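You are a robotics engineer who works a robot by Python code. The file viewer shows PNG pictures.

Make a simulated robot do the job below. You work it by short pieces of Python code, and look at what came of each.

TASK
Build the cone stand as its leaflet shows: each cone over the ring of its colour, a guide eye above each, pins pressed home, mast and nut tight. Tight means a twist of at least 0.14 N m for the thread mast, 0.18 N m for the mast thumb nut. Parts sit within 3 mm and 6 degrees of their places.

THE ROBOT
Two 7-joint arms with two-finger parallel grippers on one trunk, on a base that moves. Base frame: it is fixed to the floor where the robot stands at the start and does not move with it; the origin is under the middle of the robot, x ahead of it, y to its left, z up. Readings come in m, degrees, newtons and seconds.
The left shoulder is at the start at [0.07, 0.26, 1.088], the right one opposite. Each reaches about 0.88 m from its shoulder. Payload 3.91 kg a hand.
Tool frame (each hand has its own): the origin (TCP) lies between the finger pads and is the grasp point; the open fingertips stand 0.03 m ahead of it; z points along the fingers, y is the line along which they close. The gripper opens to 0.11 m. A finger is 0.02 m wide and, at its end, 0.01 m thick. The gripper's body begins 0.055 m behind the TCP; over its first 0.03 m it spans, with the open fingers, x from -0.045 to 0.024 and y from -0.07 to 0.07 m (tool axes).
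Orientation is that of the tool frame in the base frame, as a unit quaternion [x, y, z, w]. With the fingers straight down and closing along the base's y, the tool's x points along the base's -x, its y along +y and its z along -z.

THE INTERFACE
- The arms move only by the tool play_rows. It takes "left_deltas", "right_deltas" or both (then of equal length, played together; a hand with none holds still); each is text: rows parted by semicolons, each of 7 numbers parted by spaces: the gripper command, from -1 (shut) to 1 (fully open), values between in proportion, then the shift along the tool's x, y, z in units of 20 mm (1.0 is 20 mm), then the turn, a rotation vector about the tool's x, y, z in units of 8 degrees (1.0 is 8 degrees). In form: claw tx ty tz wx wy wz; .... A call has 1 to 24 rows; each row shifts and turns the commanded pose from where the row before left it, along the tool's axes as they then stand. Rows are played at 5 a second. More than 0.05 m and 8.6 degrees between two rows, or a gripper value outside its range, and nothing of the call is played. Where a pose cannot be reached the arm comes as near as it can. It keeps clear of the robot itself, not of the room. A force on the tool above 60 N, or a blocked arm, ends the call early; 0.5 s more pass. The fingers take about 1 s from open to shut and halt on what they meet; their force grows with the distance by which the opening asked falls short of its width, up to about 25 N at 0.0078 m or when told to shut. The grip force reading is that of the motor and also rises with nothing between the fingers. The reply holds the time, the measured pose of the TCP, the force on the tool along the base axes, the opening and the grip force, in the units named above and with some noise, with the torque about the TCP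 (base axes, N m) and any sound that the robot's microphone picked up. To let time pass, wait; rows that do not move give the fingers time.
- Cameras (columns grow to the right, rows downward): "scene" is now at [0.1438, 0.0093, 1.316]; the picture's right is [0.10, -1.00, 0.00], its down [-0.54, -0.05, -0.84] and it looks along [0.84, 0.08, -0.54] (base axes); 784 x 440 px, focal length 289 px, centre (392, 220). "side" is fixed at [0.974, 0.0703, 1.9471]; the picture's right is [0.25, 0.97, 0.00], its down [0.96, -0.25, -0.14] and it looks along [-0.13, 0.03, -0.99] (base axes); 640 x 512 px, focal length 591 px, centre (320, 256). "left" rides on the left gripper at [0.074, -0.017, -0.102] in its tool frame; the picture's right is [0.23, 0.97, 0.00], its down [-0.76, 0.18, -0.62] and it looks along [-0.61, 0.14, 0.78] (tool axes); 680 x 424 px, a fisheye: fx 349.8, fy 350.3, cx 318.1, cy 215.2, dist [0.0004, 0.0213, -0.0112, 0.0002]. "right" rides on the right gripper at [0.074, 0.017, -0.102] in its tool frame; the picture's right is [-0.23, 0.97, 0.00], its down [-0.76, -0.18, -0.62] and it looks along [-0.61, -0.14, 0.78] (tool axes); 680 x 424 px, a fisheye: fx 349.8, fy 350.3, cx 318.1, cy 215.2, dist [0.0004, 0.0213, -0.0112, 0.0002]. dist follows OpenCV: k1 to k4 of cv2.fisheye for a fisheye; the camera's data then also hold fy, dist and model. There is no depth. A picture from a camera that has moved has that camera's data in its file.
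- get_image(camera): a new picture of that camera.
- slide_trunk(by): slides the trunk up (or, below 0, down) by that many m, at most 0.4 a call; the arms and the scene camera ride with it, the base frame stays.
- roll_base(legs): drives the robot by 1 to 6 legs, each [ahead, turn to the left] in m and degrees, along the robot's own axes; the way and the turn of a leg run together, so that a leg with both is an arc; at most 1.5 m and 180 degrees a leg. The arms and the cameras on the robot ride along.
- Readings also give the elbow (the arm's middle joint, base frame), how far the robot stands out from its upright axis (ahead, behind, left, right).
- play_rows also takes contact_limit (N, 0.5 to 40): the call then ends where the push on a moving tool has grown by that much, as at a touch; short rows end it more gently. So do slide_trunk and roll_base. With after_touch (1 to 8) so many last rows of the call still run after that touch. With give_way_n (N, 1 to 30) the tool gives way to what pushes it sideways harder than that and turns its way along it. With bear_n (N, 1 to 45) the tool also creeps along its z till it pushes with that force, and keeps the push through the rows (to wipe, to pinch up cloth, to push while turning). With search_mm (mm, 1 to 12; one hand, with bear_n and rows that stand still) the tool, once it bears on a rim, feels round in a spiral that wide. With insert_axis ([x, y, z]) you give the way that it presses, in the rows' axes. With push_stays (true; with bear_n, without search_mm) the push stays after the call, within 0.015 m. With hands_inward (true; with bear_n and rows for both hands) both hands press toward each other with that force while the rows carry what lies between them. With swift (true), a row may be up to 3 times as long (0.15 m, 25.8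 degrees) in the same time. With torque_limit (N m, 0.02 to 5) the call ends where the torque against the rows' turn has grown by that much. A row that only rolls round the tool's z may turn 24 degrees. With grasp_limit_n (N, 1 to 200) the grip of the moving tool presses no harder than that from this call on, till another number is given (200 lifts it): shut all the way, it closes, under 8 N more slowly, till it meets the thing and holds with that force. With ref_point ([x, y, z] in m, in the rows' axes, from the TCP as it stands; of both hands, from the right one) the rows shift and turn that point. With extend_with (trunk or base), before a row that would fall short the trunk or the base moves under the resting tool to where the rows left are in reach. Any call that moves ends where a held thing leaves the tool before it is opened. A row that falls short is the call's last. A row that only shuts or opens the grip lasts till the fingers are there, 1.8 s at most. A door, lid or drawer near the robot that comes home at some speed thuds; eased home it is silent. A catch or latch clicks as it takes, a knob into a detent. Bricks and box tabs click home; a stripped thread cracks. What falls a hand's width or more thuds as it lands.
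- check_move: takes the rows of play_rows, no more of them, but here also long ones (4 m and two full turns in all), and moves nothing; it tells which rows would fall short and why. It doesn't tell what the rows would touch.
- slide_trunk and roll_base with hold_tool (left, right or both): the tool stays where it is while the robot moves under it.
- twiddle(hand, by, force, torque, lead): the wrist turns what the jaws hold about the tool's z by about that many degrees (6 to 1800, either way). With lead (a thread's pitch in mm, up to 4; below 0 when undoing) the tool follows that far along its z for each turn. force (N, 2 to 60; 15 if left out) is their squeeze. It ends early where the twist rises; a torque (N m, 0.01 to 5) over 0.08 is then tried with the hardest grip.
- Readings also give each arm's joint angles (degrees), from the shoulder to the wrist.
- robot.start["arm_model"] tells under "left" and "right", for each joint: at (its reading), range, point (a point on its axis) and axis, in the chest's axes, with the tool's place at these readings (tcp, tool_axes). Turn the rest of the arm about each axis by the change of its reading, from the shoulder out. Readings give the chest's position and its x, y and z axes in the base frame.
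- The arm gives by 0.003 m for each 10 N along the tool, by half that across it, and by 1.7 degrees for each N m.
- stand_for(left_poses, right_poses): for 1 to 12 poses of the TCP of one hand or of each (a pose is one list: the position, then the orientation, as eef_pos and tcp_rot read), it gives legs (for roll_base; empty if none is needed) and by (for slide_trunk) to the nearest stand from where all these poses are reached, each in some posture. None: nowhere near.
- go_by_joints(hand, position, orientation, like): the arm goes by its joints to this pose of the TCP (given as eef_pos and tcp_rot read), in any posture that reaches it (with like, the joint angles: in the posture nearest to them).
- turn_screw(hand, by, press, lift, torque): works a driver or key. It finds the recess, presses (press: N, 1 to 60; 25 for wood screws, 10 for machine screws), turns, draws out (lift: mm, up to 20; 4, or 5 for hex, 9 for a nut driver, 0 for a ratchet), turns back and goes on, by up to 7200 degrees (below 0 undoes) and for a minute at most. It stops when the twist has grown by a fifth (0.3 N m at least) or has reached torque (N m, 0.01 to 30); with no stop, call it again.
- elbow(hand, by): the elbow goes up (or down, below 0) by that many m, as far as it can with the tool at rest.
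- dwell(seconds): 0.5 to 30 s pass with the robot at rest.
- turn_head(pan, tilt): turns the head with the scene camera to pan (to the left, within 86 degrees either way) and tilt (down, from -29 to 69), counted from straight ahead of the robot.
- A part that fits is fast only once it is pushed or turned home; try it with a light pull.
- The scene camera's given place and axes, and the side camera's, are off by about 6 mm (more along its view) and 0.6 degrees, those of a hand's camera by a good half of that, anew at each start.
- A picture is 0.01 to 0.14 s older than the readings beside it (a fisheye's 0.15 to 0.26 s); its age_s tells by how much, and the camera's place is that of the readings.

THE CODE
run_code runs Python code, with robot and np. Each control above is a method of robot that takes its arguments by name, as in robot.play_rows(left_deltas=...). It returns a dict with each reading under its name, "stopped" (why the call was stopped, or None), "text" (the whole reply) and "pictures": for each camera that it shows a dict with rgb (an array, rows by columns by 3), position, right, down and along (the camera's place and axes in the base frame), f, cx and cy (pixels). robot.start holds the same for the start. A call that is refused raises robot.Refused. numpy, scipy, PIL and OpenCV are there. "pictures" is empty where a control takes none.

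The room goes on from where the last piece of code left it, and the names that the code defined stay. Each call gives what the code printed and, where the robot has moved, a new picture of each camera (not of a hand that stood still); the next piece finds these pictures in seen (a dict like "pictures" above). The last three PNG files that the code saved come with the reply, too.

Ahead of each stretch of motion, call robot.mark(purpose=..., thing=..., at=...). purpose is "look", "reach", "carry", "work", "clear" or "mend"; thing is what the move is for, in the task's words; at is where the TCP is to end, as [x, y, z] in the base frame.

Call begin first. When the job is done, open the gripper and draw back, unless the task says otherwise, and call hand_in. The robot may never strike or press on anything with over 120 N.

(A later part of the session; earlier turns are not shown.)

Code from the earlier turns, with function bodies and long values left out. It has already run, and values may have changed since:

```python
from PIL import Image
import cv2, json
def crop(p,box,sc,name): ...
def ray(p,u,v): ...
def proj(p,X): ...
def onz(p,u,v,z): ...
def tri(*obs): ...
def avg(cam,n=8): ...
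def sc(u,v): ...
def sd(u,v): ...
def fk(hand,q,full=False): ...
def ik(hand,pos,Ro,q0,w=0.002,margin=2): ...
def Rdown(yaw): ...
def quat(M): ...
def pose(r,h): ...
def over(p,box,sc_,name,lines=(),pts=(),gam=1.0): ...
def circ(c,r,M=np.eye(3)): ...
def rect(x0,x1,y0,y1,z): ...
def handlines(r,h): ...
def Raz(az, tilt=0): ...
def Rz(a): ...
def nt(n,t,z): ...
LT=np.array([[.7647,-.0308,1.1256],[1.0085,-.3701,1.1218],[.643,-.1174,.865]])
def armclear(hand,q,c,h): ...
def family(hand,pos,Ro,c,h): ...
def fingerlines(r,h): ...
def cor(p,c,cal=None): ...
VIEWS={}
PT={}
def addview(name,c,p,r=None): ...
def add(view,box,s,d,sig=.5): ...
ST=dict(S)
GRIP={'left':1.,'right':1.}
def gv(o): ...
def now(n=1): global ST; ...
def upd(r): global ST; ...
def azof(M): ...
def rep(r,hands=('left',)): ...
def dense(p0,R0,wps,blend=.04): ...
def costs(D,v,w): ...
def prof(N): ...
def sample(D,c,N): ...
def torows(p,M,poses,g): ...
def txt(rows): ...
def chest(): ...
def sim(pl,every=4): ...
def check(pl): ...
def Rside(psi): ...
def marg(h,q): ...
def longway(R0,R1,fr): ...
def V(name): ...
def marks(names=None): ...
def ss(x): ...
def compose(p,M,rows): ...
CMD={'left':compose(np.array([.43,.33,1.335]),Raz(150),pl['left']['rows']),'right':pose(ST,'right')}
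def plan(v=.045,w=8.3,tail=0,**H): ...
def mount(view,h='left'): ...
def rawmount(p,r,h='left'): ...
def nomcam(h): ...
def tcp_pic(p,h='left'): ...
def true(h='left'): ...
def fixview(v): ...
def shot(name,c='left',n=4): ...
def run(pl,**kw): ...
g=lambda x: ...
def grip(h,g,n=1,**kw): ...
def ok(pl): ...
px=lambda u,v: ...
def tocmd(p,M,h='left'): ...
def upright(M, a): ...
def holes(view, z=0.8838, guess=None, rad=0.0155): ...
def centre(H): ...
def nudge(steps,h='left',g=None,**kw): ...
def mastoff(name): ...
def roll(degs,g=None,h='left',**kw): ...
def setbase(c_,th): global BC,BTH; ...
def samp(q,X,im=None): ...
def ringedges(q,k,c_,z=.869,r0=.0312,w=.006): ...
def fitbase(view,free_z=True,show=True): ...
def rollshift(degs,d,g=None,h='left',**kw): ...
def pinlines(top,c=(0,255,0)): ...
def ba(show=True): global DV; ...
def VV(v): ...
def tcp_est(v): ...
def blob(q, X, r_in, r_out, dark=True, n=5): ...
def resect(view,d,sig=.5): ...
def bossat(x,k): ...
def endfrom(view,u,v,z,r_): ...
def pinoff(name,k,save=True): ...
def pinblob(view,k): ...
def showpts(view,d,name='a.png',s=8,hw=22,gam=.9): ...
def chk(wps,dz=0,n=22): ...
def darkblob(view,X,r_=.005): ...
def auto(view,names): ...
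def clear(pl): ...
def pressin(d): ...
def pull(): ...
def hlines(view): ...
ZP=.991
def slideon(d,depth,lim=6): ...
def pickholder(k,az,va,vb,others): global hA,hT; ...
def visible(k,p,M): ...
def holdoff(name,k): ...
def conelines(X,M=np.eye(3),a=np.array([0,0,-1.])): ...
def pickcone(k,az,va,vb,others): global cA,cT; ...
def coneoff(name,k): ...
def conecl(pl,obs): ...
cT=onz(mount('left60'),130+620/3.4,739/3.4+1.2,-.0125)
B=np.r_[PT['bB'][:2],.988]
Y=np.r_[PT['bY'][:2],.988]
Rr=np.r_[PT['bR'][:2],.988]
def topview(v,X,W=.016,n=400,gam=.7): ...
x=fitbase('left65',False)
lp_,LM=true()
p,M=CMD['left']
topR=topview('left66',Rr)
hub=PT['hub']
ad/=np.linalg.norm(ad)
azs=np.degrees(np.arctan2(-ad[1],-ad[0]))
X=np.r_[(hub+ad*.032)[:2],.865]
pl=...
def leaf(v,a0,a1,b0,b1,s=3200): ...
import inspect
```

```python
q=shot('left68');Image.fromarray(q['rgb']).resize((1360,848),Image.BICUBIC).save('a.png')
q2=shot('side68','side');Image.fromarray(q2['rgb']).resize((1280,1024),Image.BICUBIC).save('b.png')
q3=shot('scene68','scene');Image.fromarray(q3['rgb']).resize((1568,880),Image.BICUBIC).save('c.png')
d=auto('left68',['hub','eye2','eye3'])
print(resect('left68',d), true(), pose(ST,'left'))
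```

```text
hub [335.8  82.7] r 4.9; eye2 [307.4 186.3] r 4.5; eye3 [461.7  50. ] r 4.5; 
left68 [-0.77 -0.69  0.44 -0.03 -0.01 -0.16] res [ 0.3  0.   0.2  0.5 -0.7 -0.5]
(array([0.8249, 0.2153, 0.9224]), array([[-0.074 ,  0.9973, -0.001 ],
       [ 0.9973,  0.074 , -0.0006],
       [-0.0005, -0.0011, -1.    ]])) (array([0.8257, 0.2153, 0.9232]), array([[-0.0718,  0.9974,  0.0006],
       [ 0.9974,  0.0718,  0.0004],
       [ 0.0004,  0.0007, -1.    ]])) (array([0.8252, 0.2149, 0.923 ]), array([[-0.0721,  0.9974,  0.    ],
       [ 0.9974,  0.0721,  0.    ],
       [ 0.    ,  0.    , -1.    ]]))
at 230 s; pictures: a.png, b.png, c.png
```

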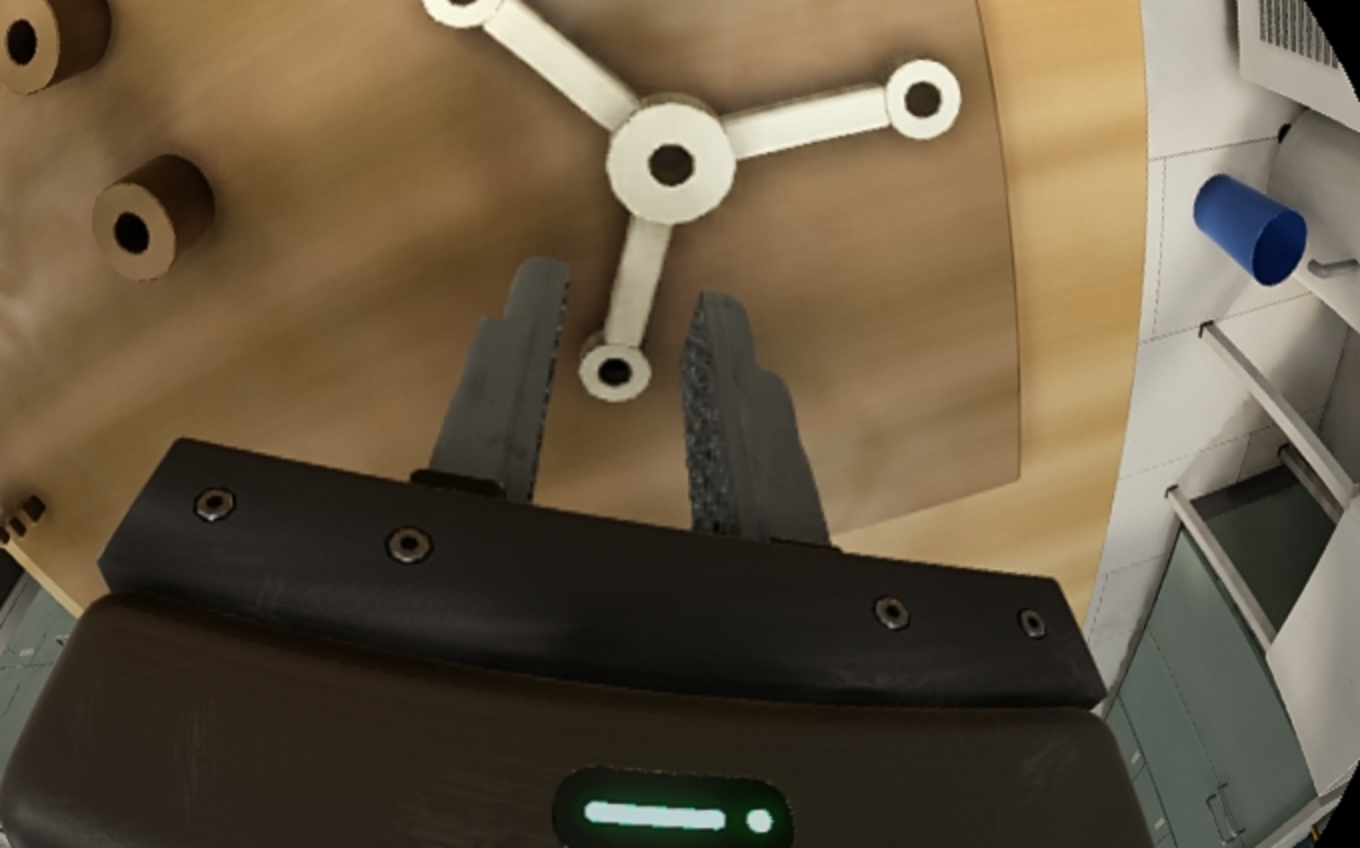

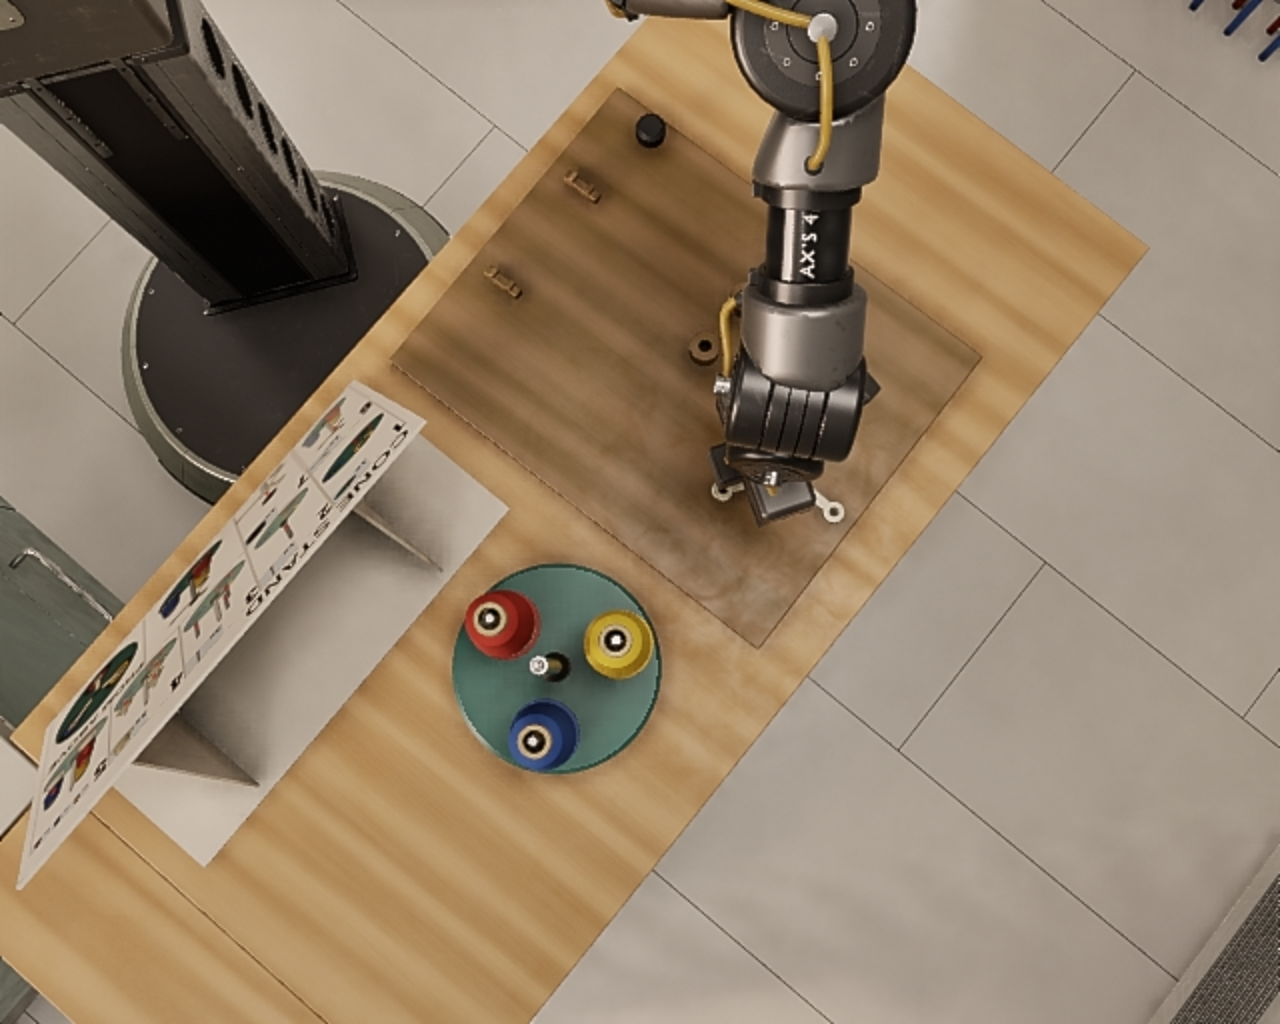

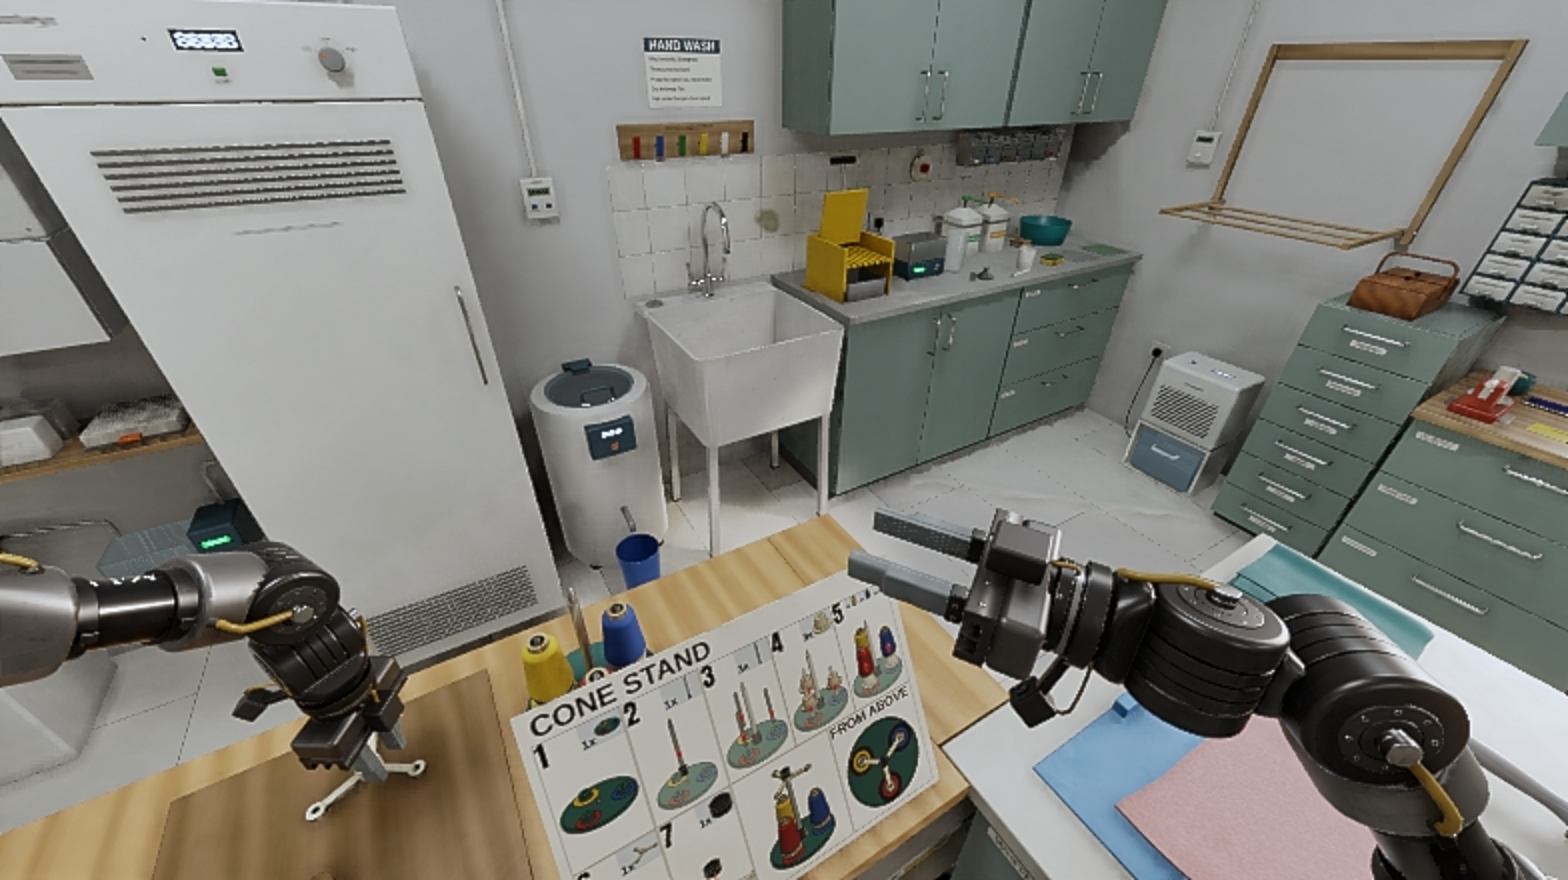

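```python
pe,Me=resect('left68',d)
for k in ['hub','eye2','eye3']: print(k,(Me.T@(PT[k]-pe)).round(4))
robot.mark(purpose='reach',thing='guide star',at=[0.8278,0.2149,0.896])
dx=np.array([0.8278,0.2149])-pe[:2];print(dx)
r=nudge([[dx[0]*.5,dx[1]*.5,-.005],[dx[0]*.4,dx[1]*.4,-.005],[0,0,-.005],[0,0,-.004],[0,0,-.003],[0,0,-.0025],[0,0,-.002],[0,0,0]],contact_limit=4)
q=shot('left69');Image.fromarray(q['rgb']).resize((1360,848),Image.BICUBIC).save('a.png')
```

```text
left68 [-0.77 -0.69  0.44 -0.03 -0.01 -0.16] res [ 0.3  0.   0.2  0.5 -0.7 -0.5]
hub [0.0314 0.0029 0.0433]
eye2 [-0.0289  0.003   0.0494]
eye3 [0.0613 0.0542 0.0493]
[ 0.0029 -0.0004]
stopped: None t 231.9
left [0.8315 0.2121 0.8994] az 94.1 z [ 0.  0. -1.] F [0.1, -0.8, 2.2] T [-0.01, 0.03, 0.0] open 0.0277 0.1 
  q [77.5, 55.5, -119.8, 76.6, -49.4, 1.7, 27.8] elbow [0.6542, 0.2505, 1.3142]
  > left joints allow a turn about the tool's z of: [210.0, -160.0]
  true [0.8309 0.2145 0.8983] [ 0.0006  0.0006 -1.    ] true-cmd mm [ 0.5  0.  -0.2] deg [ 0.03 -0.03 -0.19]
at 232 s; pictures: scene, right, left, side, a.png
```

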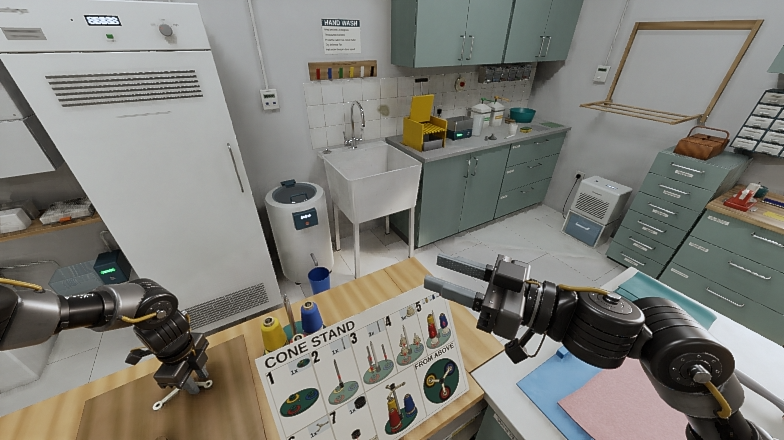

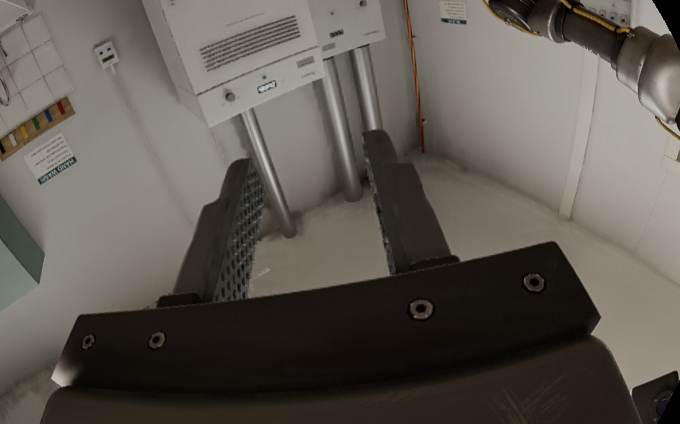

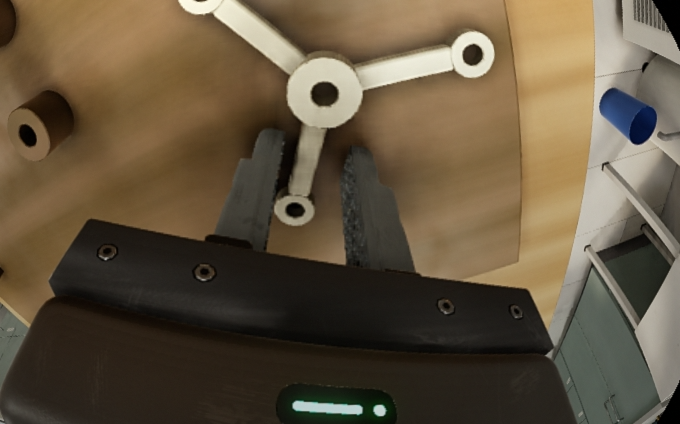

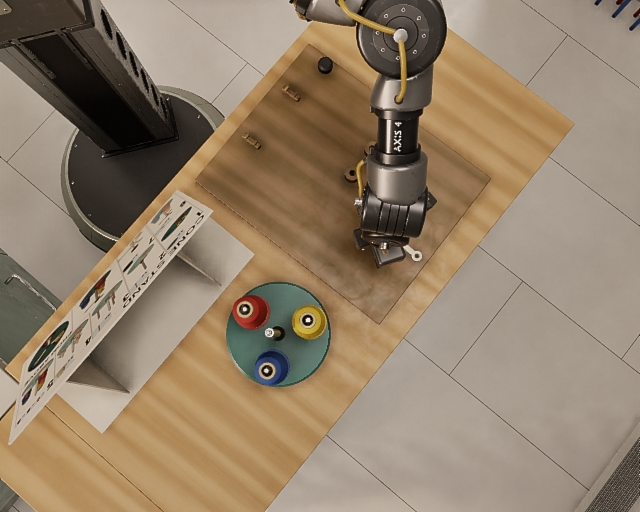

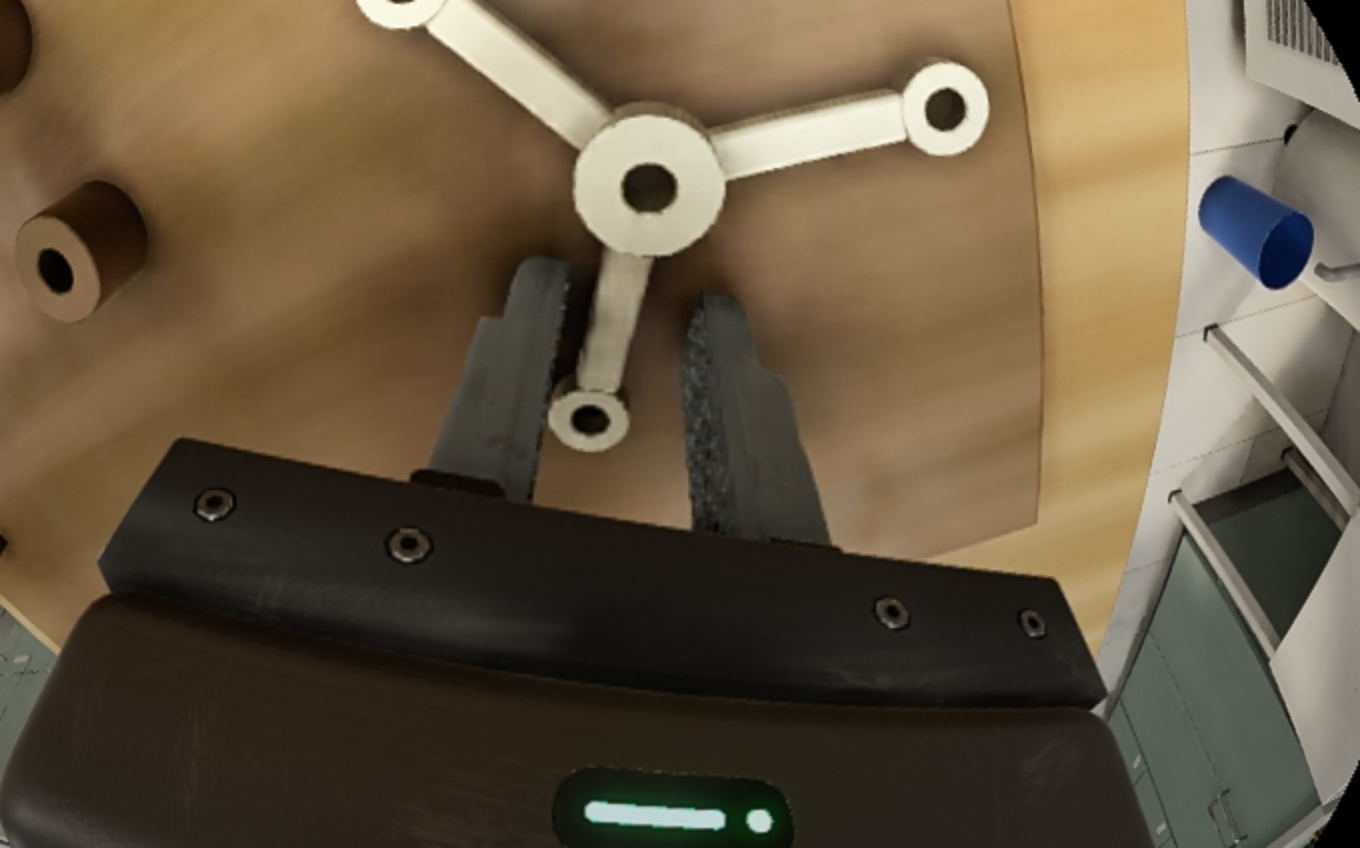

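```python
d=auto('left69',['hub','eye2','eye3']);pe,Me=resect('left69',d);print(pe)
for k in ['hub','eye2','eye3']: print(k,(Me.T@(PT[k]-pe)).round(4))
for k in ['hub','eye2','eye3']:
    print(k,tri([(V('left68'),auto('left68',[k])[k]),(V('left69'),d[k])]) if False else '')
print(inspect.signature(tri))
print(true(),pose(ST,'left')[0],ST['left_wrist_force'])
```

```text
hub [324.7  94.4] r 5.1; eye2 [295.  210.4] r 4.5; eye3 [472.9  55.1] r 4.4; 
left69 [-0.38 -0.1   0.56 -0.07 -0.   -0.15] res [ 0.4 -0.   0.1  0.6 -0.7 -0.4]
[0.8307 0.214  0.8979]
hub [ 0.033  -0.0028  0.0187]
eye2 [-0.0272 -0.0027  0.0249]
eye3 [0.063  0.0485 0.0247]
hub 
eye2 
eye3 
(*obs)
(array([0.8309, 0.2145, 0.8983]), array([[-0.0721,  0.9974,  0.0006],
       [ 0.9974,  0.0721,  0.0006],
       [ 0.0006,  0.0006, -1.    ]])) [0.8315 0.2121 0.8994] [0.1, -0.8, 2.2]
at 232 s; pictures: none, as the robot has not moved
```

```python
r=nudge([[-.0015,0,-.0008],[-.0013,0,-.0008]],contact_limit=4)
r=grip('left',-1,2)
q=shot('left70');Image.fromarray(q['rgb']).resize((1360,848),Image.BICUBIC).save('a.png')
```

```text
stopped: stopped in row 2 (left hand): the force on the tool changed by as much as was asked; the commanded pose now lies on the row's line, as far along as the tool got t 233.0
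left [0.8311 0.2123 0.8994] az 94.1 z [ 0.  0. -1.] F [-0.4, -0.5, 1.4] T [-0.01, -0.01, 0.01] open 0.0278 0.1 
  q [77.5, 55.6, -119.7, 76.7, -49.5, 1.6, 27.8] elbow [0.6537, 0.2497, 1.3146]
  > left joints allow a turn about the tool's z of: [210.0, -160.0]
  > stopped in row 2 (left hand): the force on the tool changed by as much as was asked; the commanded pose now lies on the row's line, as far along as the tool got
  true [0.8306 0.2148 0.8983] [ 0.      0.0009 -1.    ] true-cmd mm [2.9 0.3 1.4] deg [ 0.05 -0.   -0.19]
stopped: None t 233.9
left [0.8312 0.2123 0.8998] az 94.1 z [-0.0014 -0.0015 -1.    ] F [-0.1, 0.6, 1.1] T [-0.03, -0.03, -0.02] open 0.0087 24.9 
  q [77.5, 55.6, -119.7, 76.7, -49.6, 1.6, 27.9] elbow [0.6559, 0.2502, 1.3148]
  > left_mean force: [-0.01, -0.12, 1.43]
  > right_mean force: [0.03, -0.22, 0.26]
  > left joints allow a turn about the tool's z of: [210.0, -160.0]
at 234 s; pictures: scene, right, left, side, a.png
```

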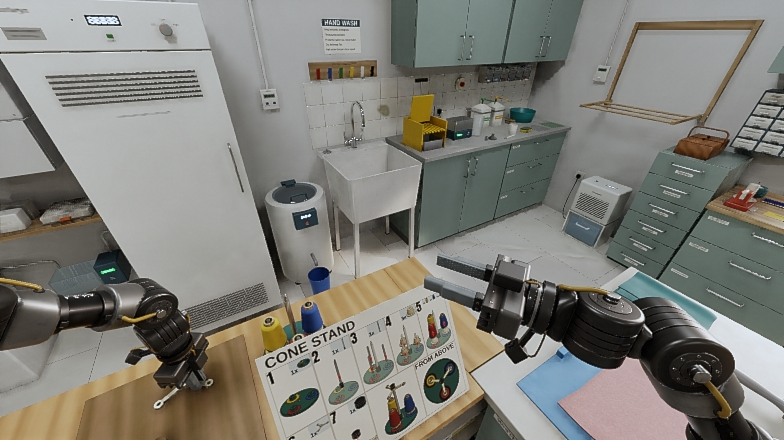

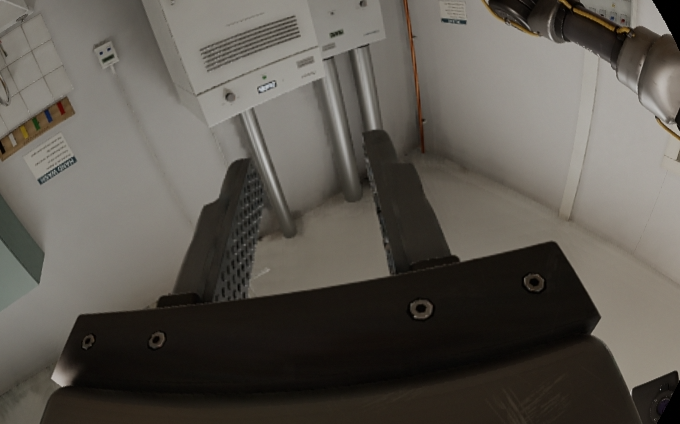

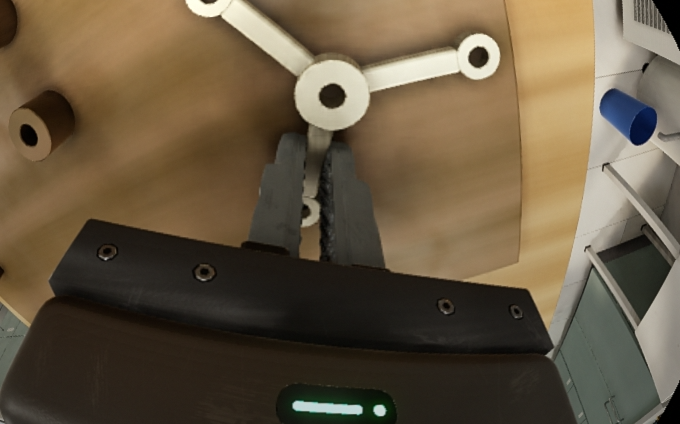

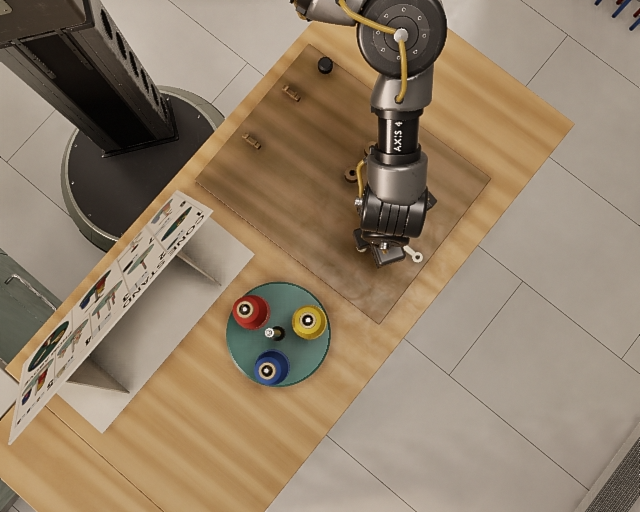

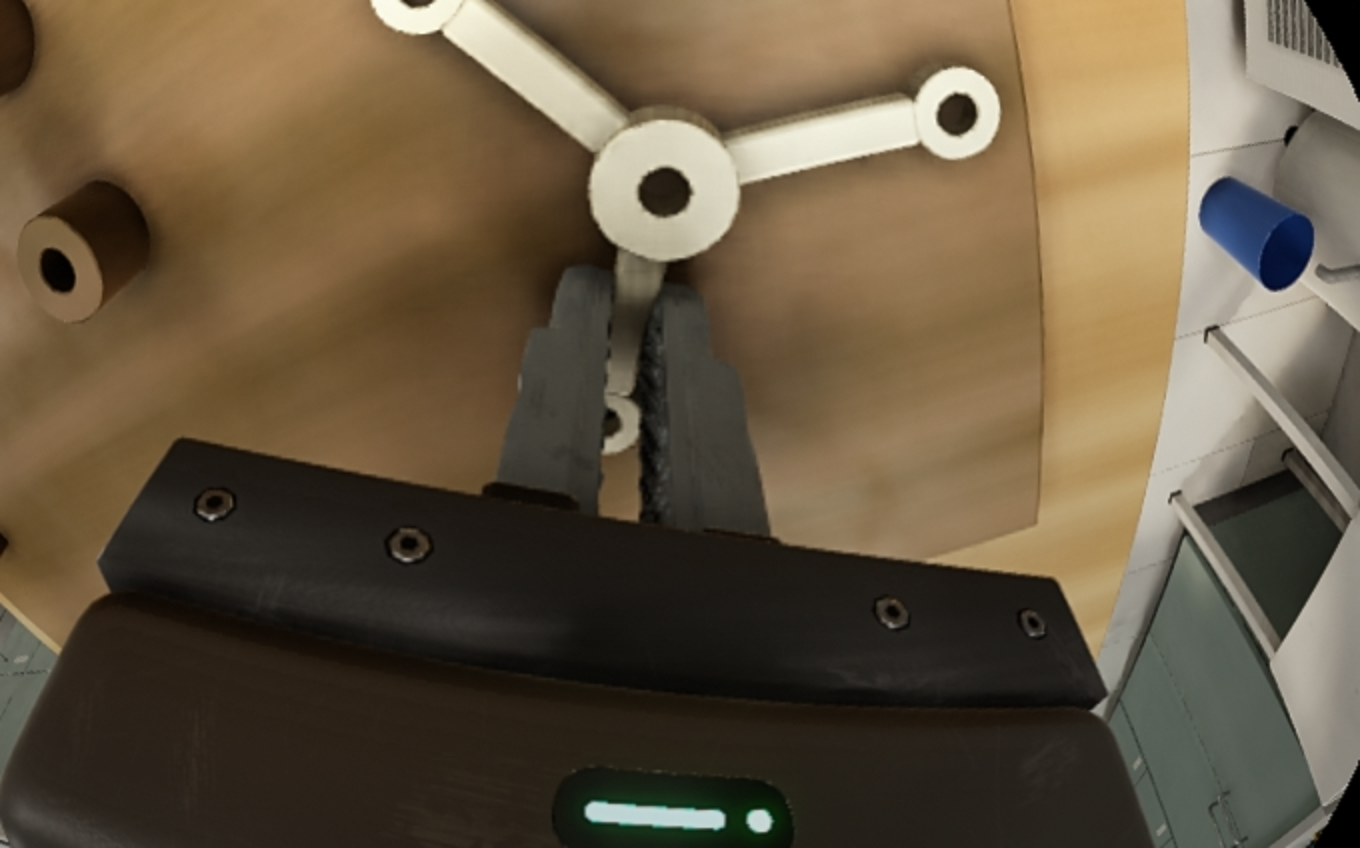

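```python
def starintool(view,zs=dict(hub=.0190,eye3=.0250),guess=dict(hub=(.033,0),eye3=(.063,.0515))):
    t=mount(view);p,M=pose(VIEWS[view][2],'left');o={}
    for k in zs:
        b=darkblob(view,p+M@np.r_[guess[k],zs[k]],.005)
        if b is None: print(k,None);continue
        o[k]=onz(t,*b[0],zs[k]);print(k,b[0].round(1),round(b[1]*1000,1),o[k].round(4))
    return o
SI=starintool('left70');e=SI['eye3']-SI['hub'];print('eye3 angle in tool',np.degrees(np.arctan2(e[1],e[0])),np.hypot(*e[:2]))
print(mount('left70')['position'],mount('left69')['position'],mount('left68')['position'])
print(BC,CMD['left'])
Ms=Raz(36.);tgt=np.array([.9505,0.0,1.128]);tgt[:2]-=(Ms@SI['hub'])[:2];print(tgt)
p0=CMD['left'][0]
pl=plan(tail=2,left=dict(wps=[(p0+[0,0,.06],None),(np.array([.855,.14,1.125]),Raz(62)),(np.array([.895,.045,1.14]),Raz(42)),(tgt,Ms)]))
print(len(pl['left']['rows']),ok(pl));clear(pl)
for p,M in pl['left']['poses']:
    h=p+M@SI['hub'];print(p.round(3),round(azof(M)),'hub-mast',round(np.hypot(*(h[:2]-BC[:2])),3),'under',round(p[2]-.033,3))
```

```text
hub [332.3  96.4] 4.9 [0.0328 0.     0.019 ]
eye3 [478.8  57.3] 4.4 [0.0629 0.0517 0.025 ]
eye3 angle in tool 59.76196988617819 0.059822894528846815
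[ 0.0736 -0.0145 -0.1047] [ 0.0736 -0.0145 -0.1047] [ 0.0736 -0.0145 -0.1047]
[0.95   0.0003] (array([0.8306, 0.2148, 0.8983]), array([[-0.0721,  0.9974,  0.    ],
       [ 0.9974,  0.0721,  0.0009],
       [ 0.0009,  0.0001, -1.    ]]))
[ 0.924  -0.0193  1.128 ]
14 True
arm axis to leaflet 0.194 q end [ 100.   34. -106.   89.  -80.    8.    1.]
[0.831 0.215 0.912] 92 hub-mast 0.275 under 0.879
[0.831 0.213 0.944] 88 hub-mast 0.272 under 0.911
[0.834 0.203 0.984] 83 hub-mast 0.26 under 0.951
[0.84  0.185 1.024] 77 hub-mast 0.24 under 0.991
[0.846 0.168 1.063] 71 hub-mast 0.219 under 1.03
[0.852 0.149 1.102] 65 hub-mast 0.197 under 1.069
[0.865 0.117 1.127] 57 hub-mast 0.16 under 1.094
[0.881 0.079 1.135] 49 hub-mast 0.114 under 1.102
[0.896 0.044 1.137] 42 hub-mast 0.072 under 1.104
[0.911 0.009 1.133] 39 hub-mast 0.033 under 1.1
[ 0.92  -0.011  1.129] 37 hub-mast 0.009 under 1.096
[ 0.924 -0.019  1.128] 36 hub-mast 0.001 under 1.095
[ 0.924 -0.019  1.128] 36 hub-mast 0.001 under 1.095
[ 0.924 -0.019  1.128] 36 hub-mast 0.001 under 1.095
at 234 s; pictures: scene, side
```

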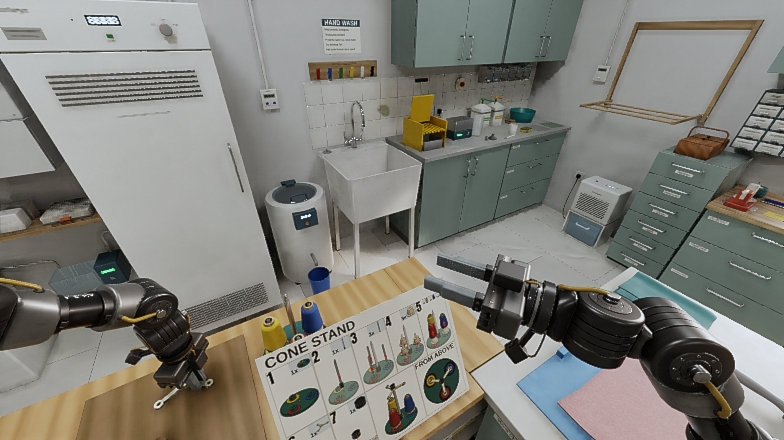

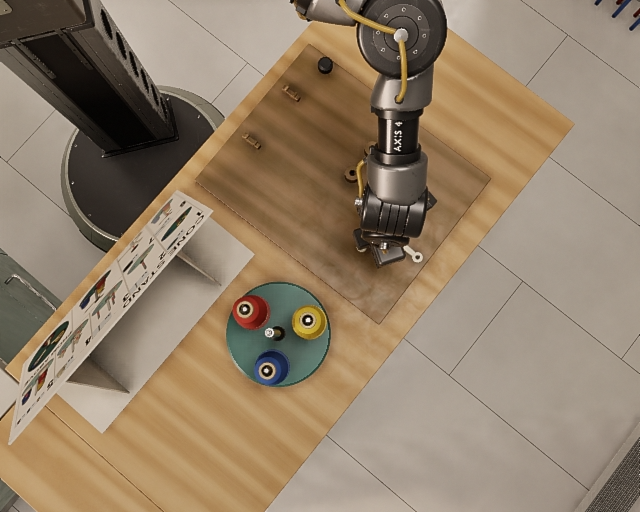

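```python
robot.mark(purpose='carry',thing='guide star',at=[0.924,-0.0193,1.095])
r=run(pl)
q=shot('left71');Image.fromarray(q['rgb']).resize((1360,848),Image.BICUBIC).save('a.png')
SI2=starintool('left71')
```

```text
stopped: None t 237.0
left [ 0.9232 -0.0212  1.1269] az 36.1 z [ 0.0019  0.0006 -1.    ] F [0.1, -0.8, 0.3] T [0.01, -0.01, -0.02] open 0.0086 25.5 
  q [106.1, 32.3, -117.6, 91.5, -70.8, 13.0, 4.3] elbow [0.7501, 0.1324, 1.457]
  > left_mean force: [0.53, 0.27, -0.29]
  > right_mean force: [-0.03, 0.13, 0.0]
  > left joints allow a turn about the tool's z of: [180.0, -170.0]
  true [ 0.9233 -0.0191  1.1268] [ 0.0018 -0.0005 -1.    ] true-cmd mm [-0.7  0.1 -1.2] deg [-0.03 -0.1   0.19]
hub [332.7  96.9] 4.9 [0.0327 0.0002 0.019 ]
eye3 [482.   59.6] 3.3 [0.0626 0.0534 0.025 ]
at 237 s; pictures: scene, left, side, a.png
```

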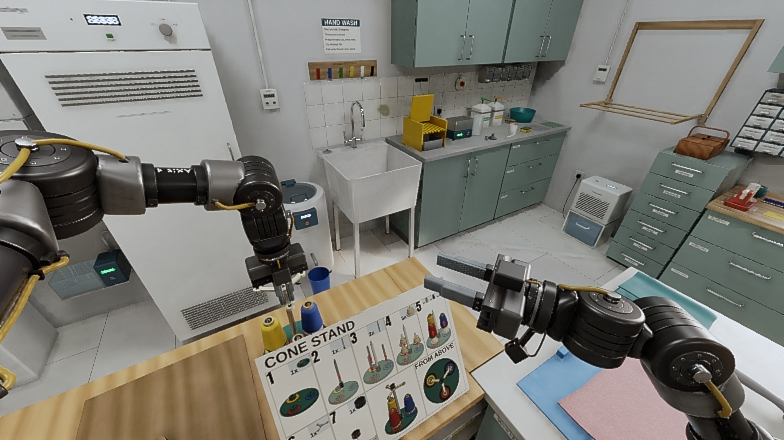

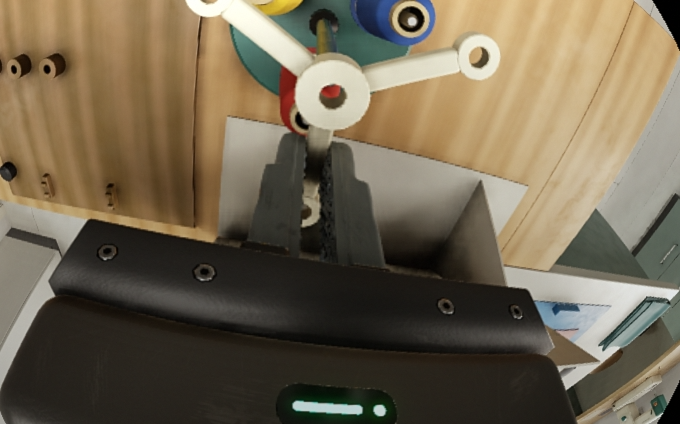

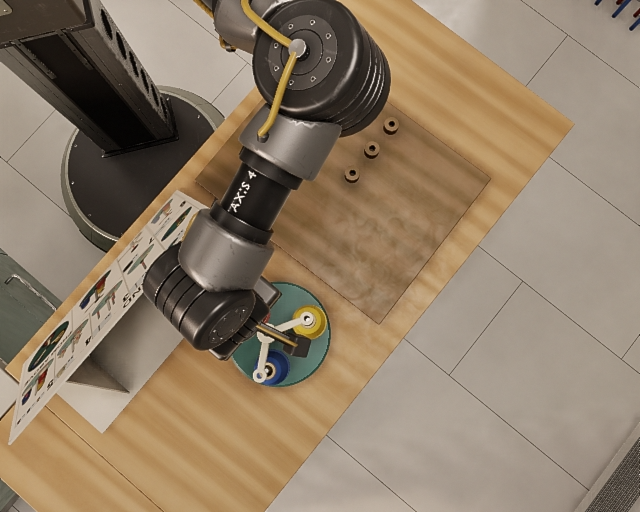

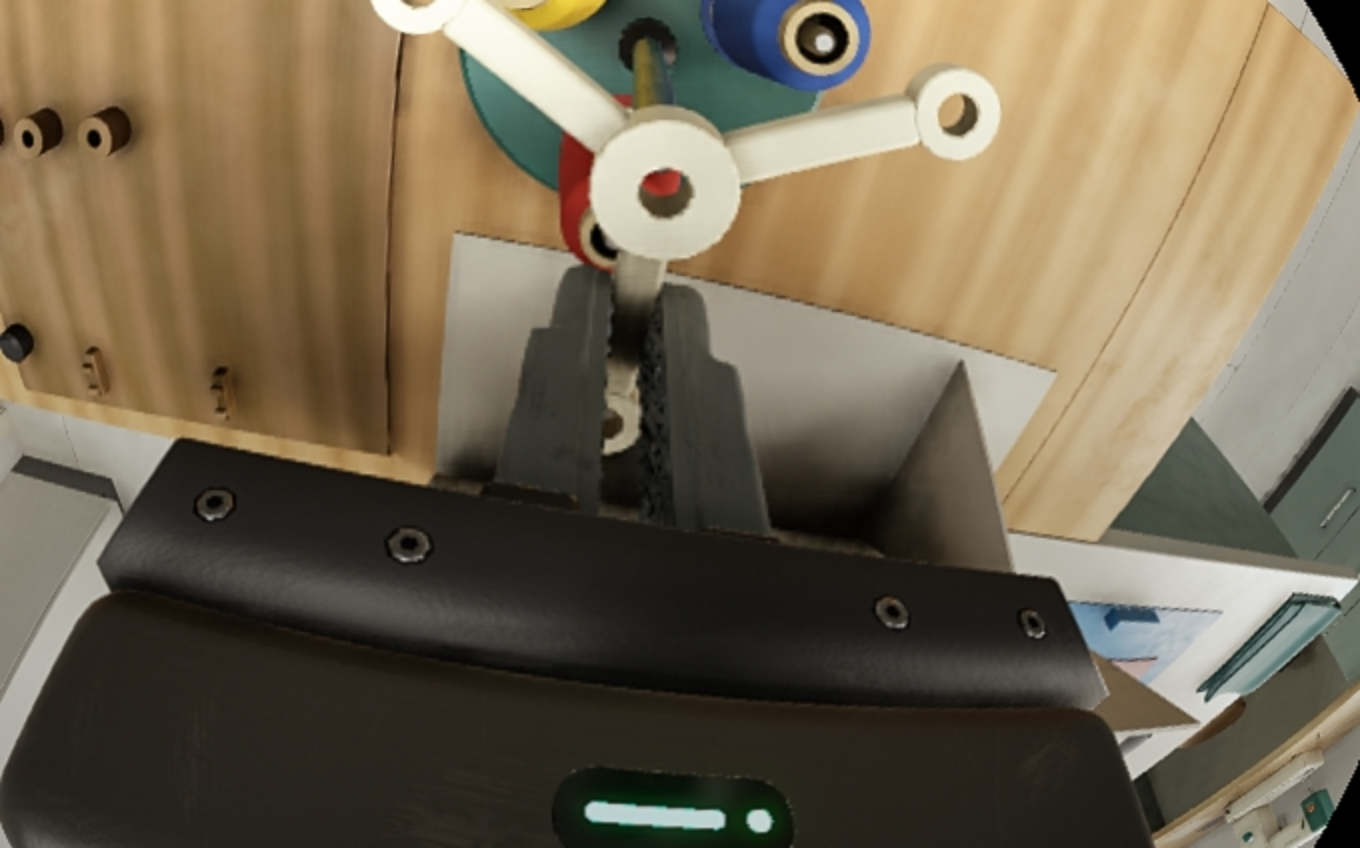

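```python
def ovmast(view,box=(230,0,450,150),s=6,name='a.png'):
    q=V(view);L=[]
    for z,r_ in ((.872,.015),(.897,.015),(.95,.006),(1.0,.006),(1.03,.006),(1.062,.006),(1.0825,.003)): L.append((circ([BC[0],BC[1],z],r_),(255,0,255)))
    for k in ('bR','bB','bY'):
        L.append((circ([*PT[k][:2],ZP],.004),(0,255,0)));L.append((circ([*PT[k][:2],.9875],.013),(0,255,0)))
    L.append((circ([BC[0],BC[1],.872],.095),(0,255,255)))
    over(q,box,s,name,L,gam=.8)
ovmast('left71')
over(V('left71'),(290,0,370,70),14,'b.png',gam=.7)
q=shot('scene71','scene');over(q,(240,270,340,350),12,'c.png',gam=.8)
p,M=pose(VIEWS['left71'][2],'left');print(p,p+M@SI2['hub'])
```

```text
[ 0.9233 -0.0191  1.1268] [ 0.9498 -0.      1.1079]
at 237 s; pictures: a.png, b.png, c.png
```

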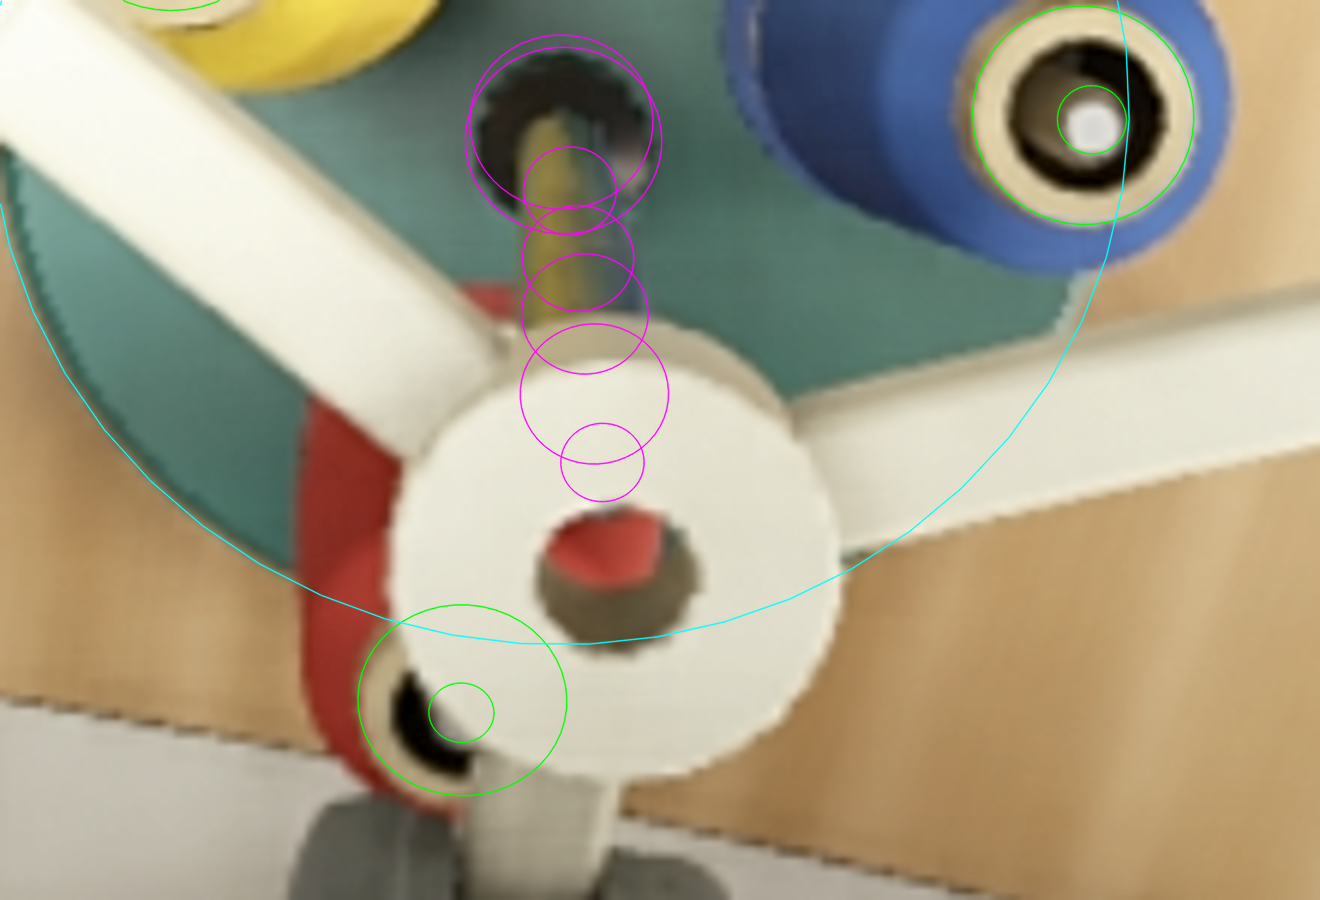

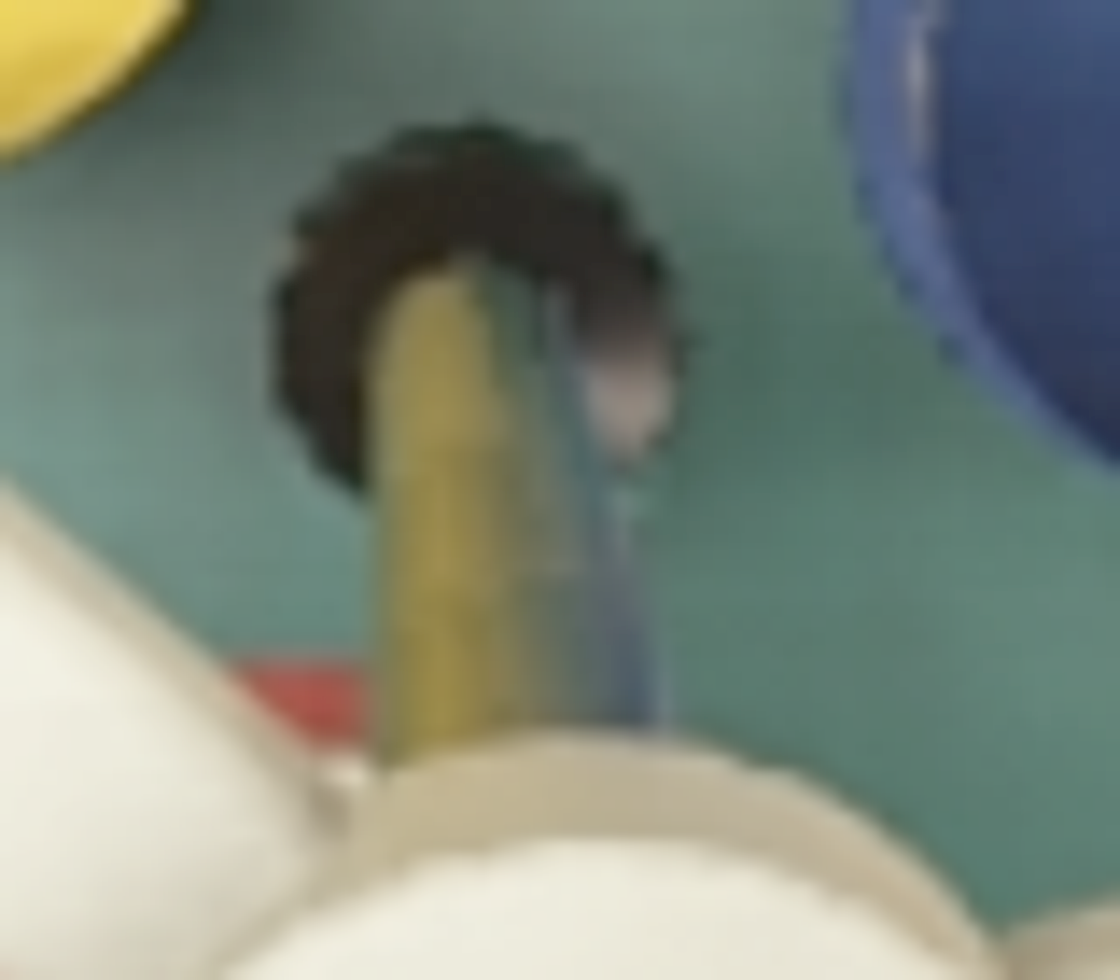

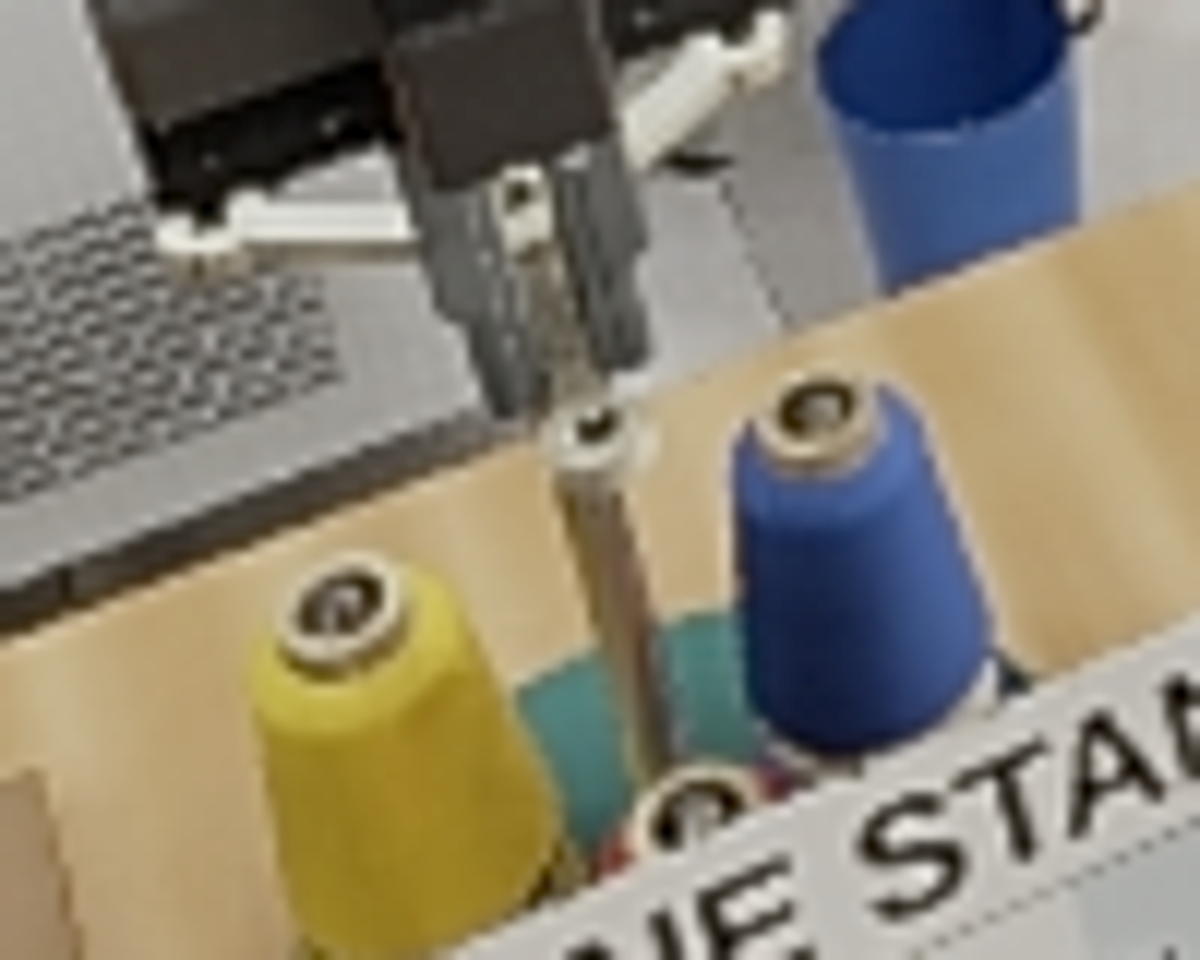

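```python
r=nudge([[0,0,-.004]]*2+[[0,0,-.0025]]*4+[[0,0,0]]*2,contact_limit=3)
q=shot('left72');ovmast('left72');over(V('left72'),(290,55,375,135),12,'b.png',gam=.8)
p,M=pose(VIEWS['left72'][2],'left');print(p,p+M@SI2['hub'])
```

```text
stopped: None t 238.9
left [ 0.9241 -0.0205  1.1091] az 36.1 z [ 0.0025 -0.0013 -1.    ] F [0.6, -0.1, -0.4] T [-0.01, 0.0, -0.01] open 0.0086 24.9 
  q [104.0, 32.3, -117.9, 90.8, -69.5, 11.5, 4.0] elbow [0.7549, 0.1296, 1.4491]
  > left_mean force: [0.65, 0.04, -0.38]
  > right_mean force: [-0.28, 0.32, 0.28]
  > left joints allow a turn about the tool's z of: [180.0, -170.0]
  true [ 0.9245 -0.0176  1.1091] [ 0.0021  0.0001 -1.    ] true-cmd mm [ 0.5  1.7 -0.9] deg [ 0.01 -0.12  0.29]
[ 0.9245 -0.0176  1.1091] [0.951  0.0016 1.0901]
at 239 s; pictures: scene, left, side, a.png, b.png
```

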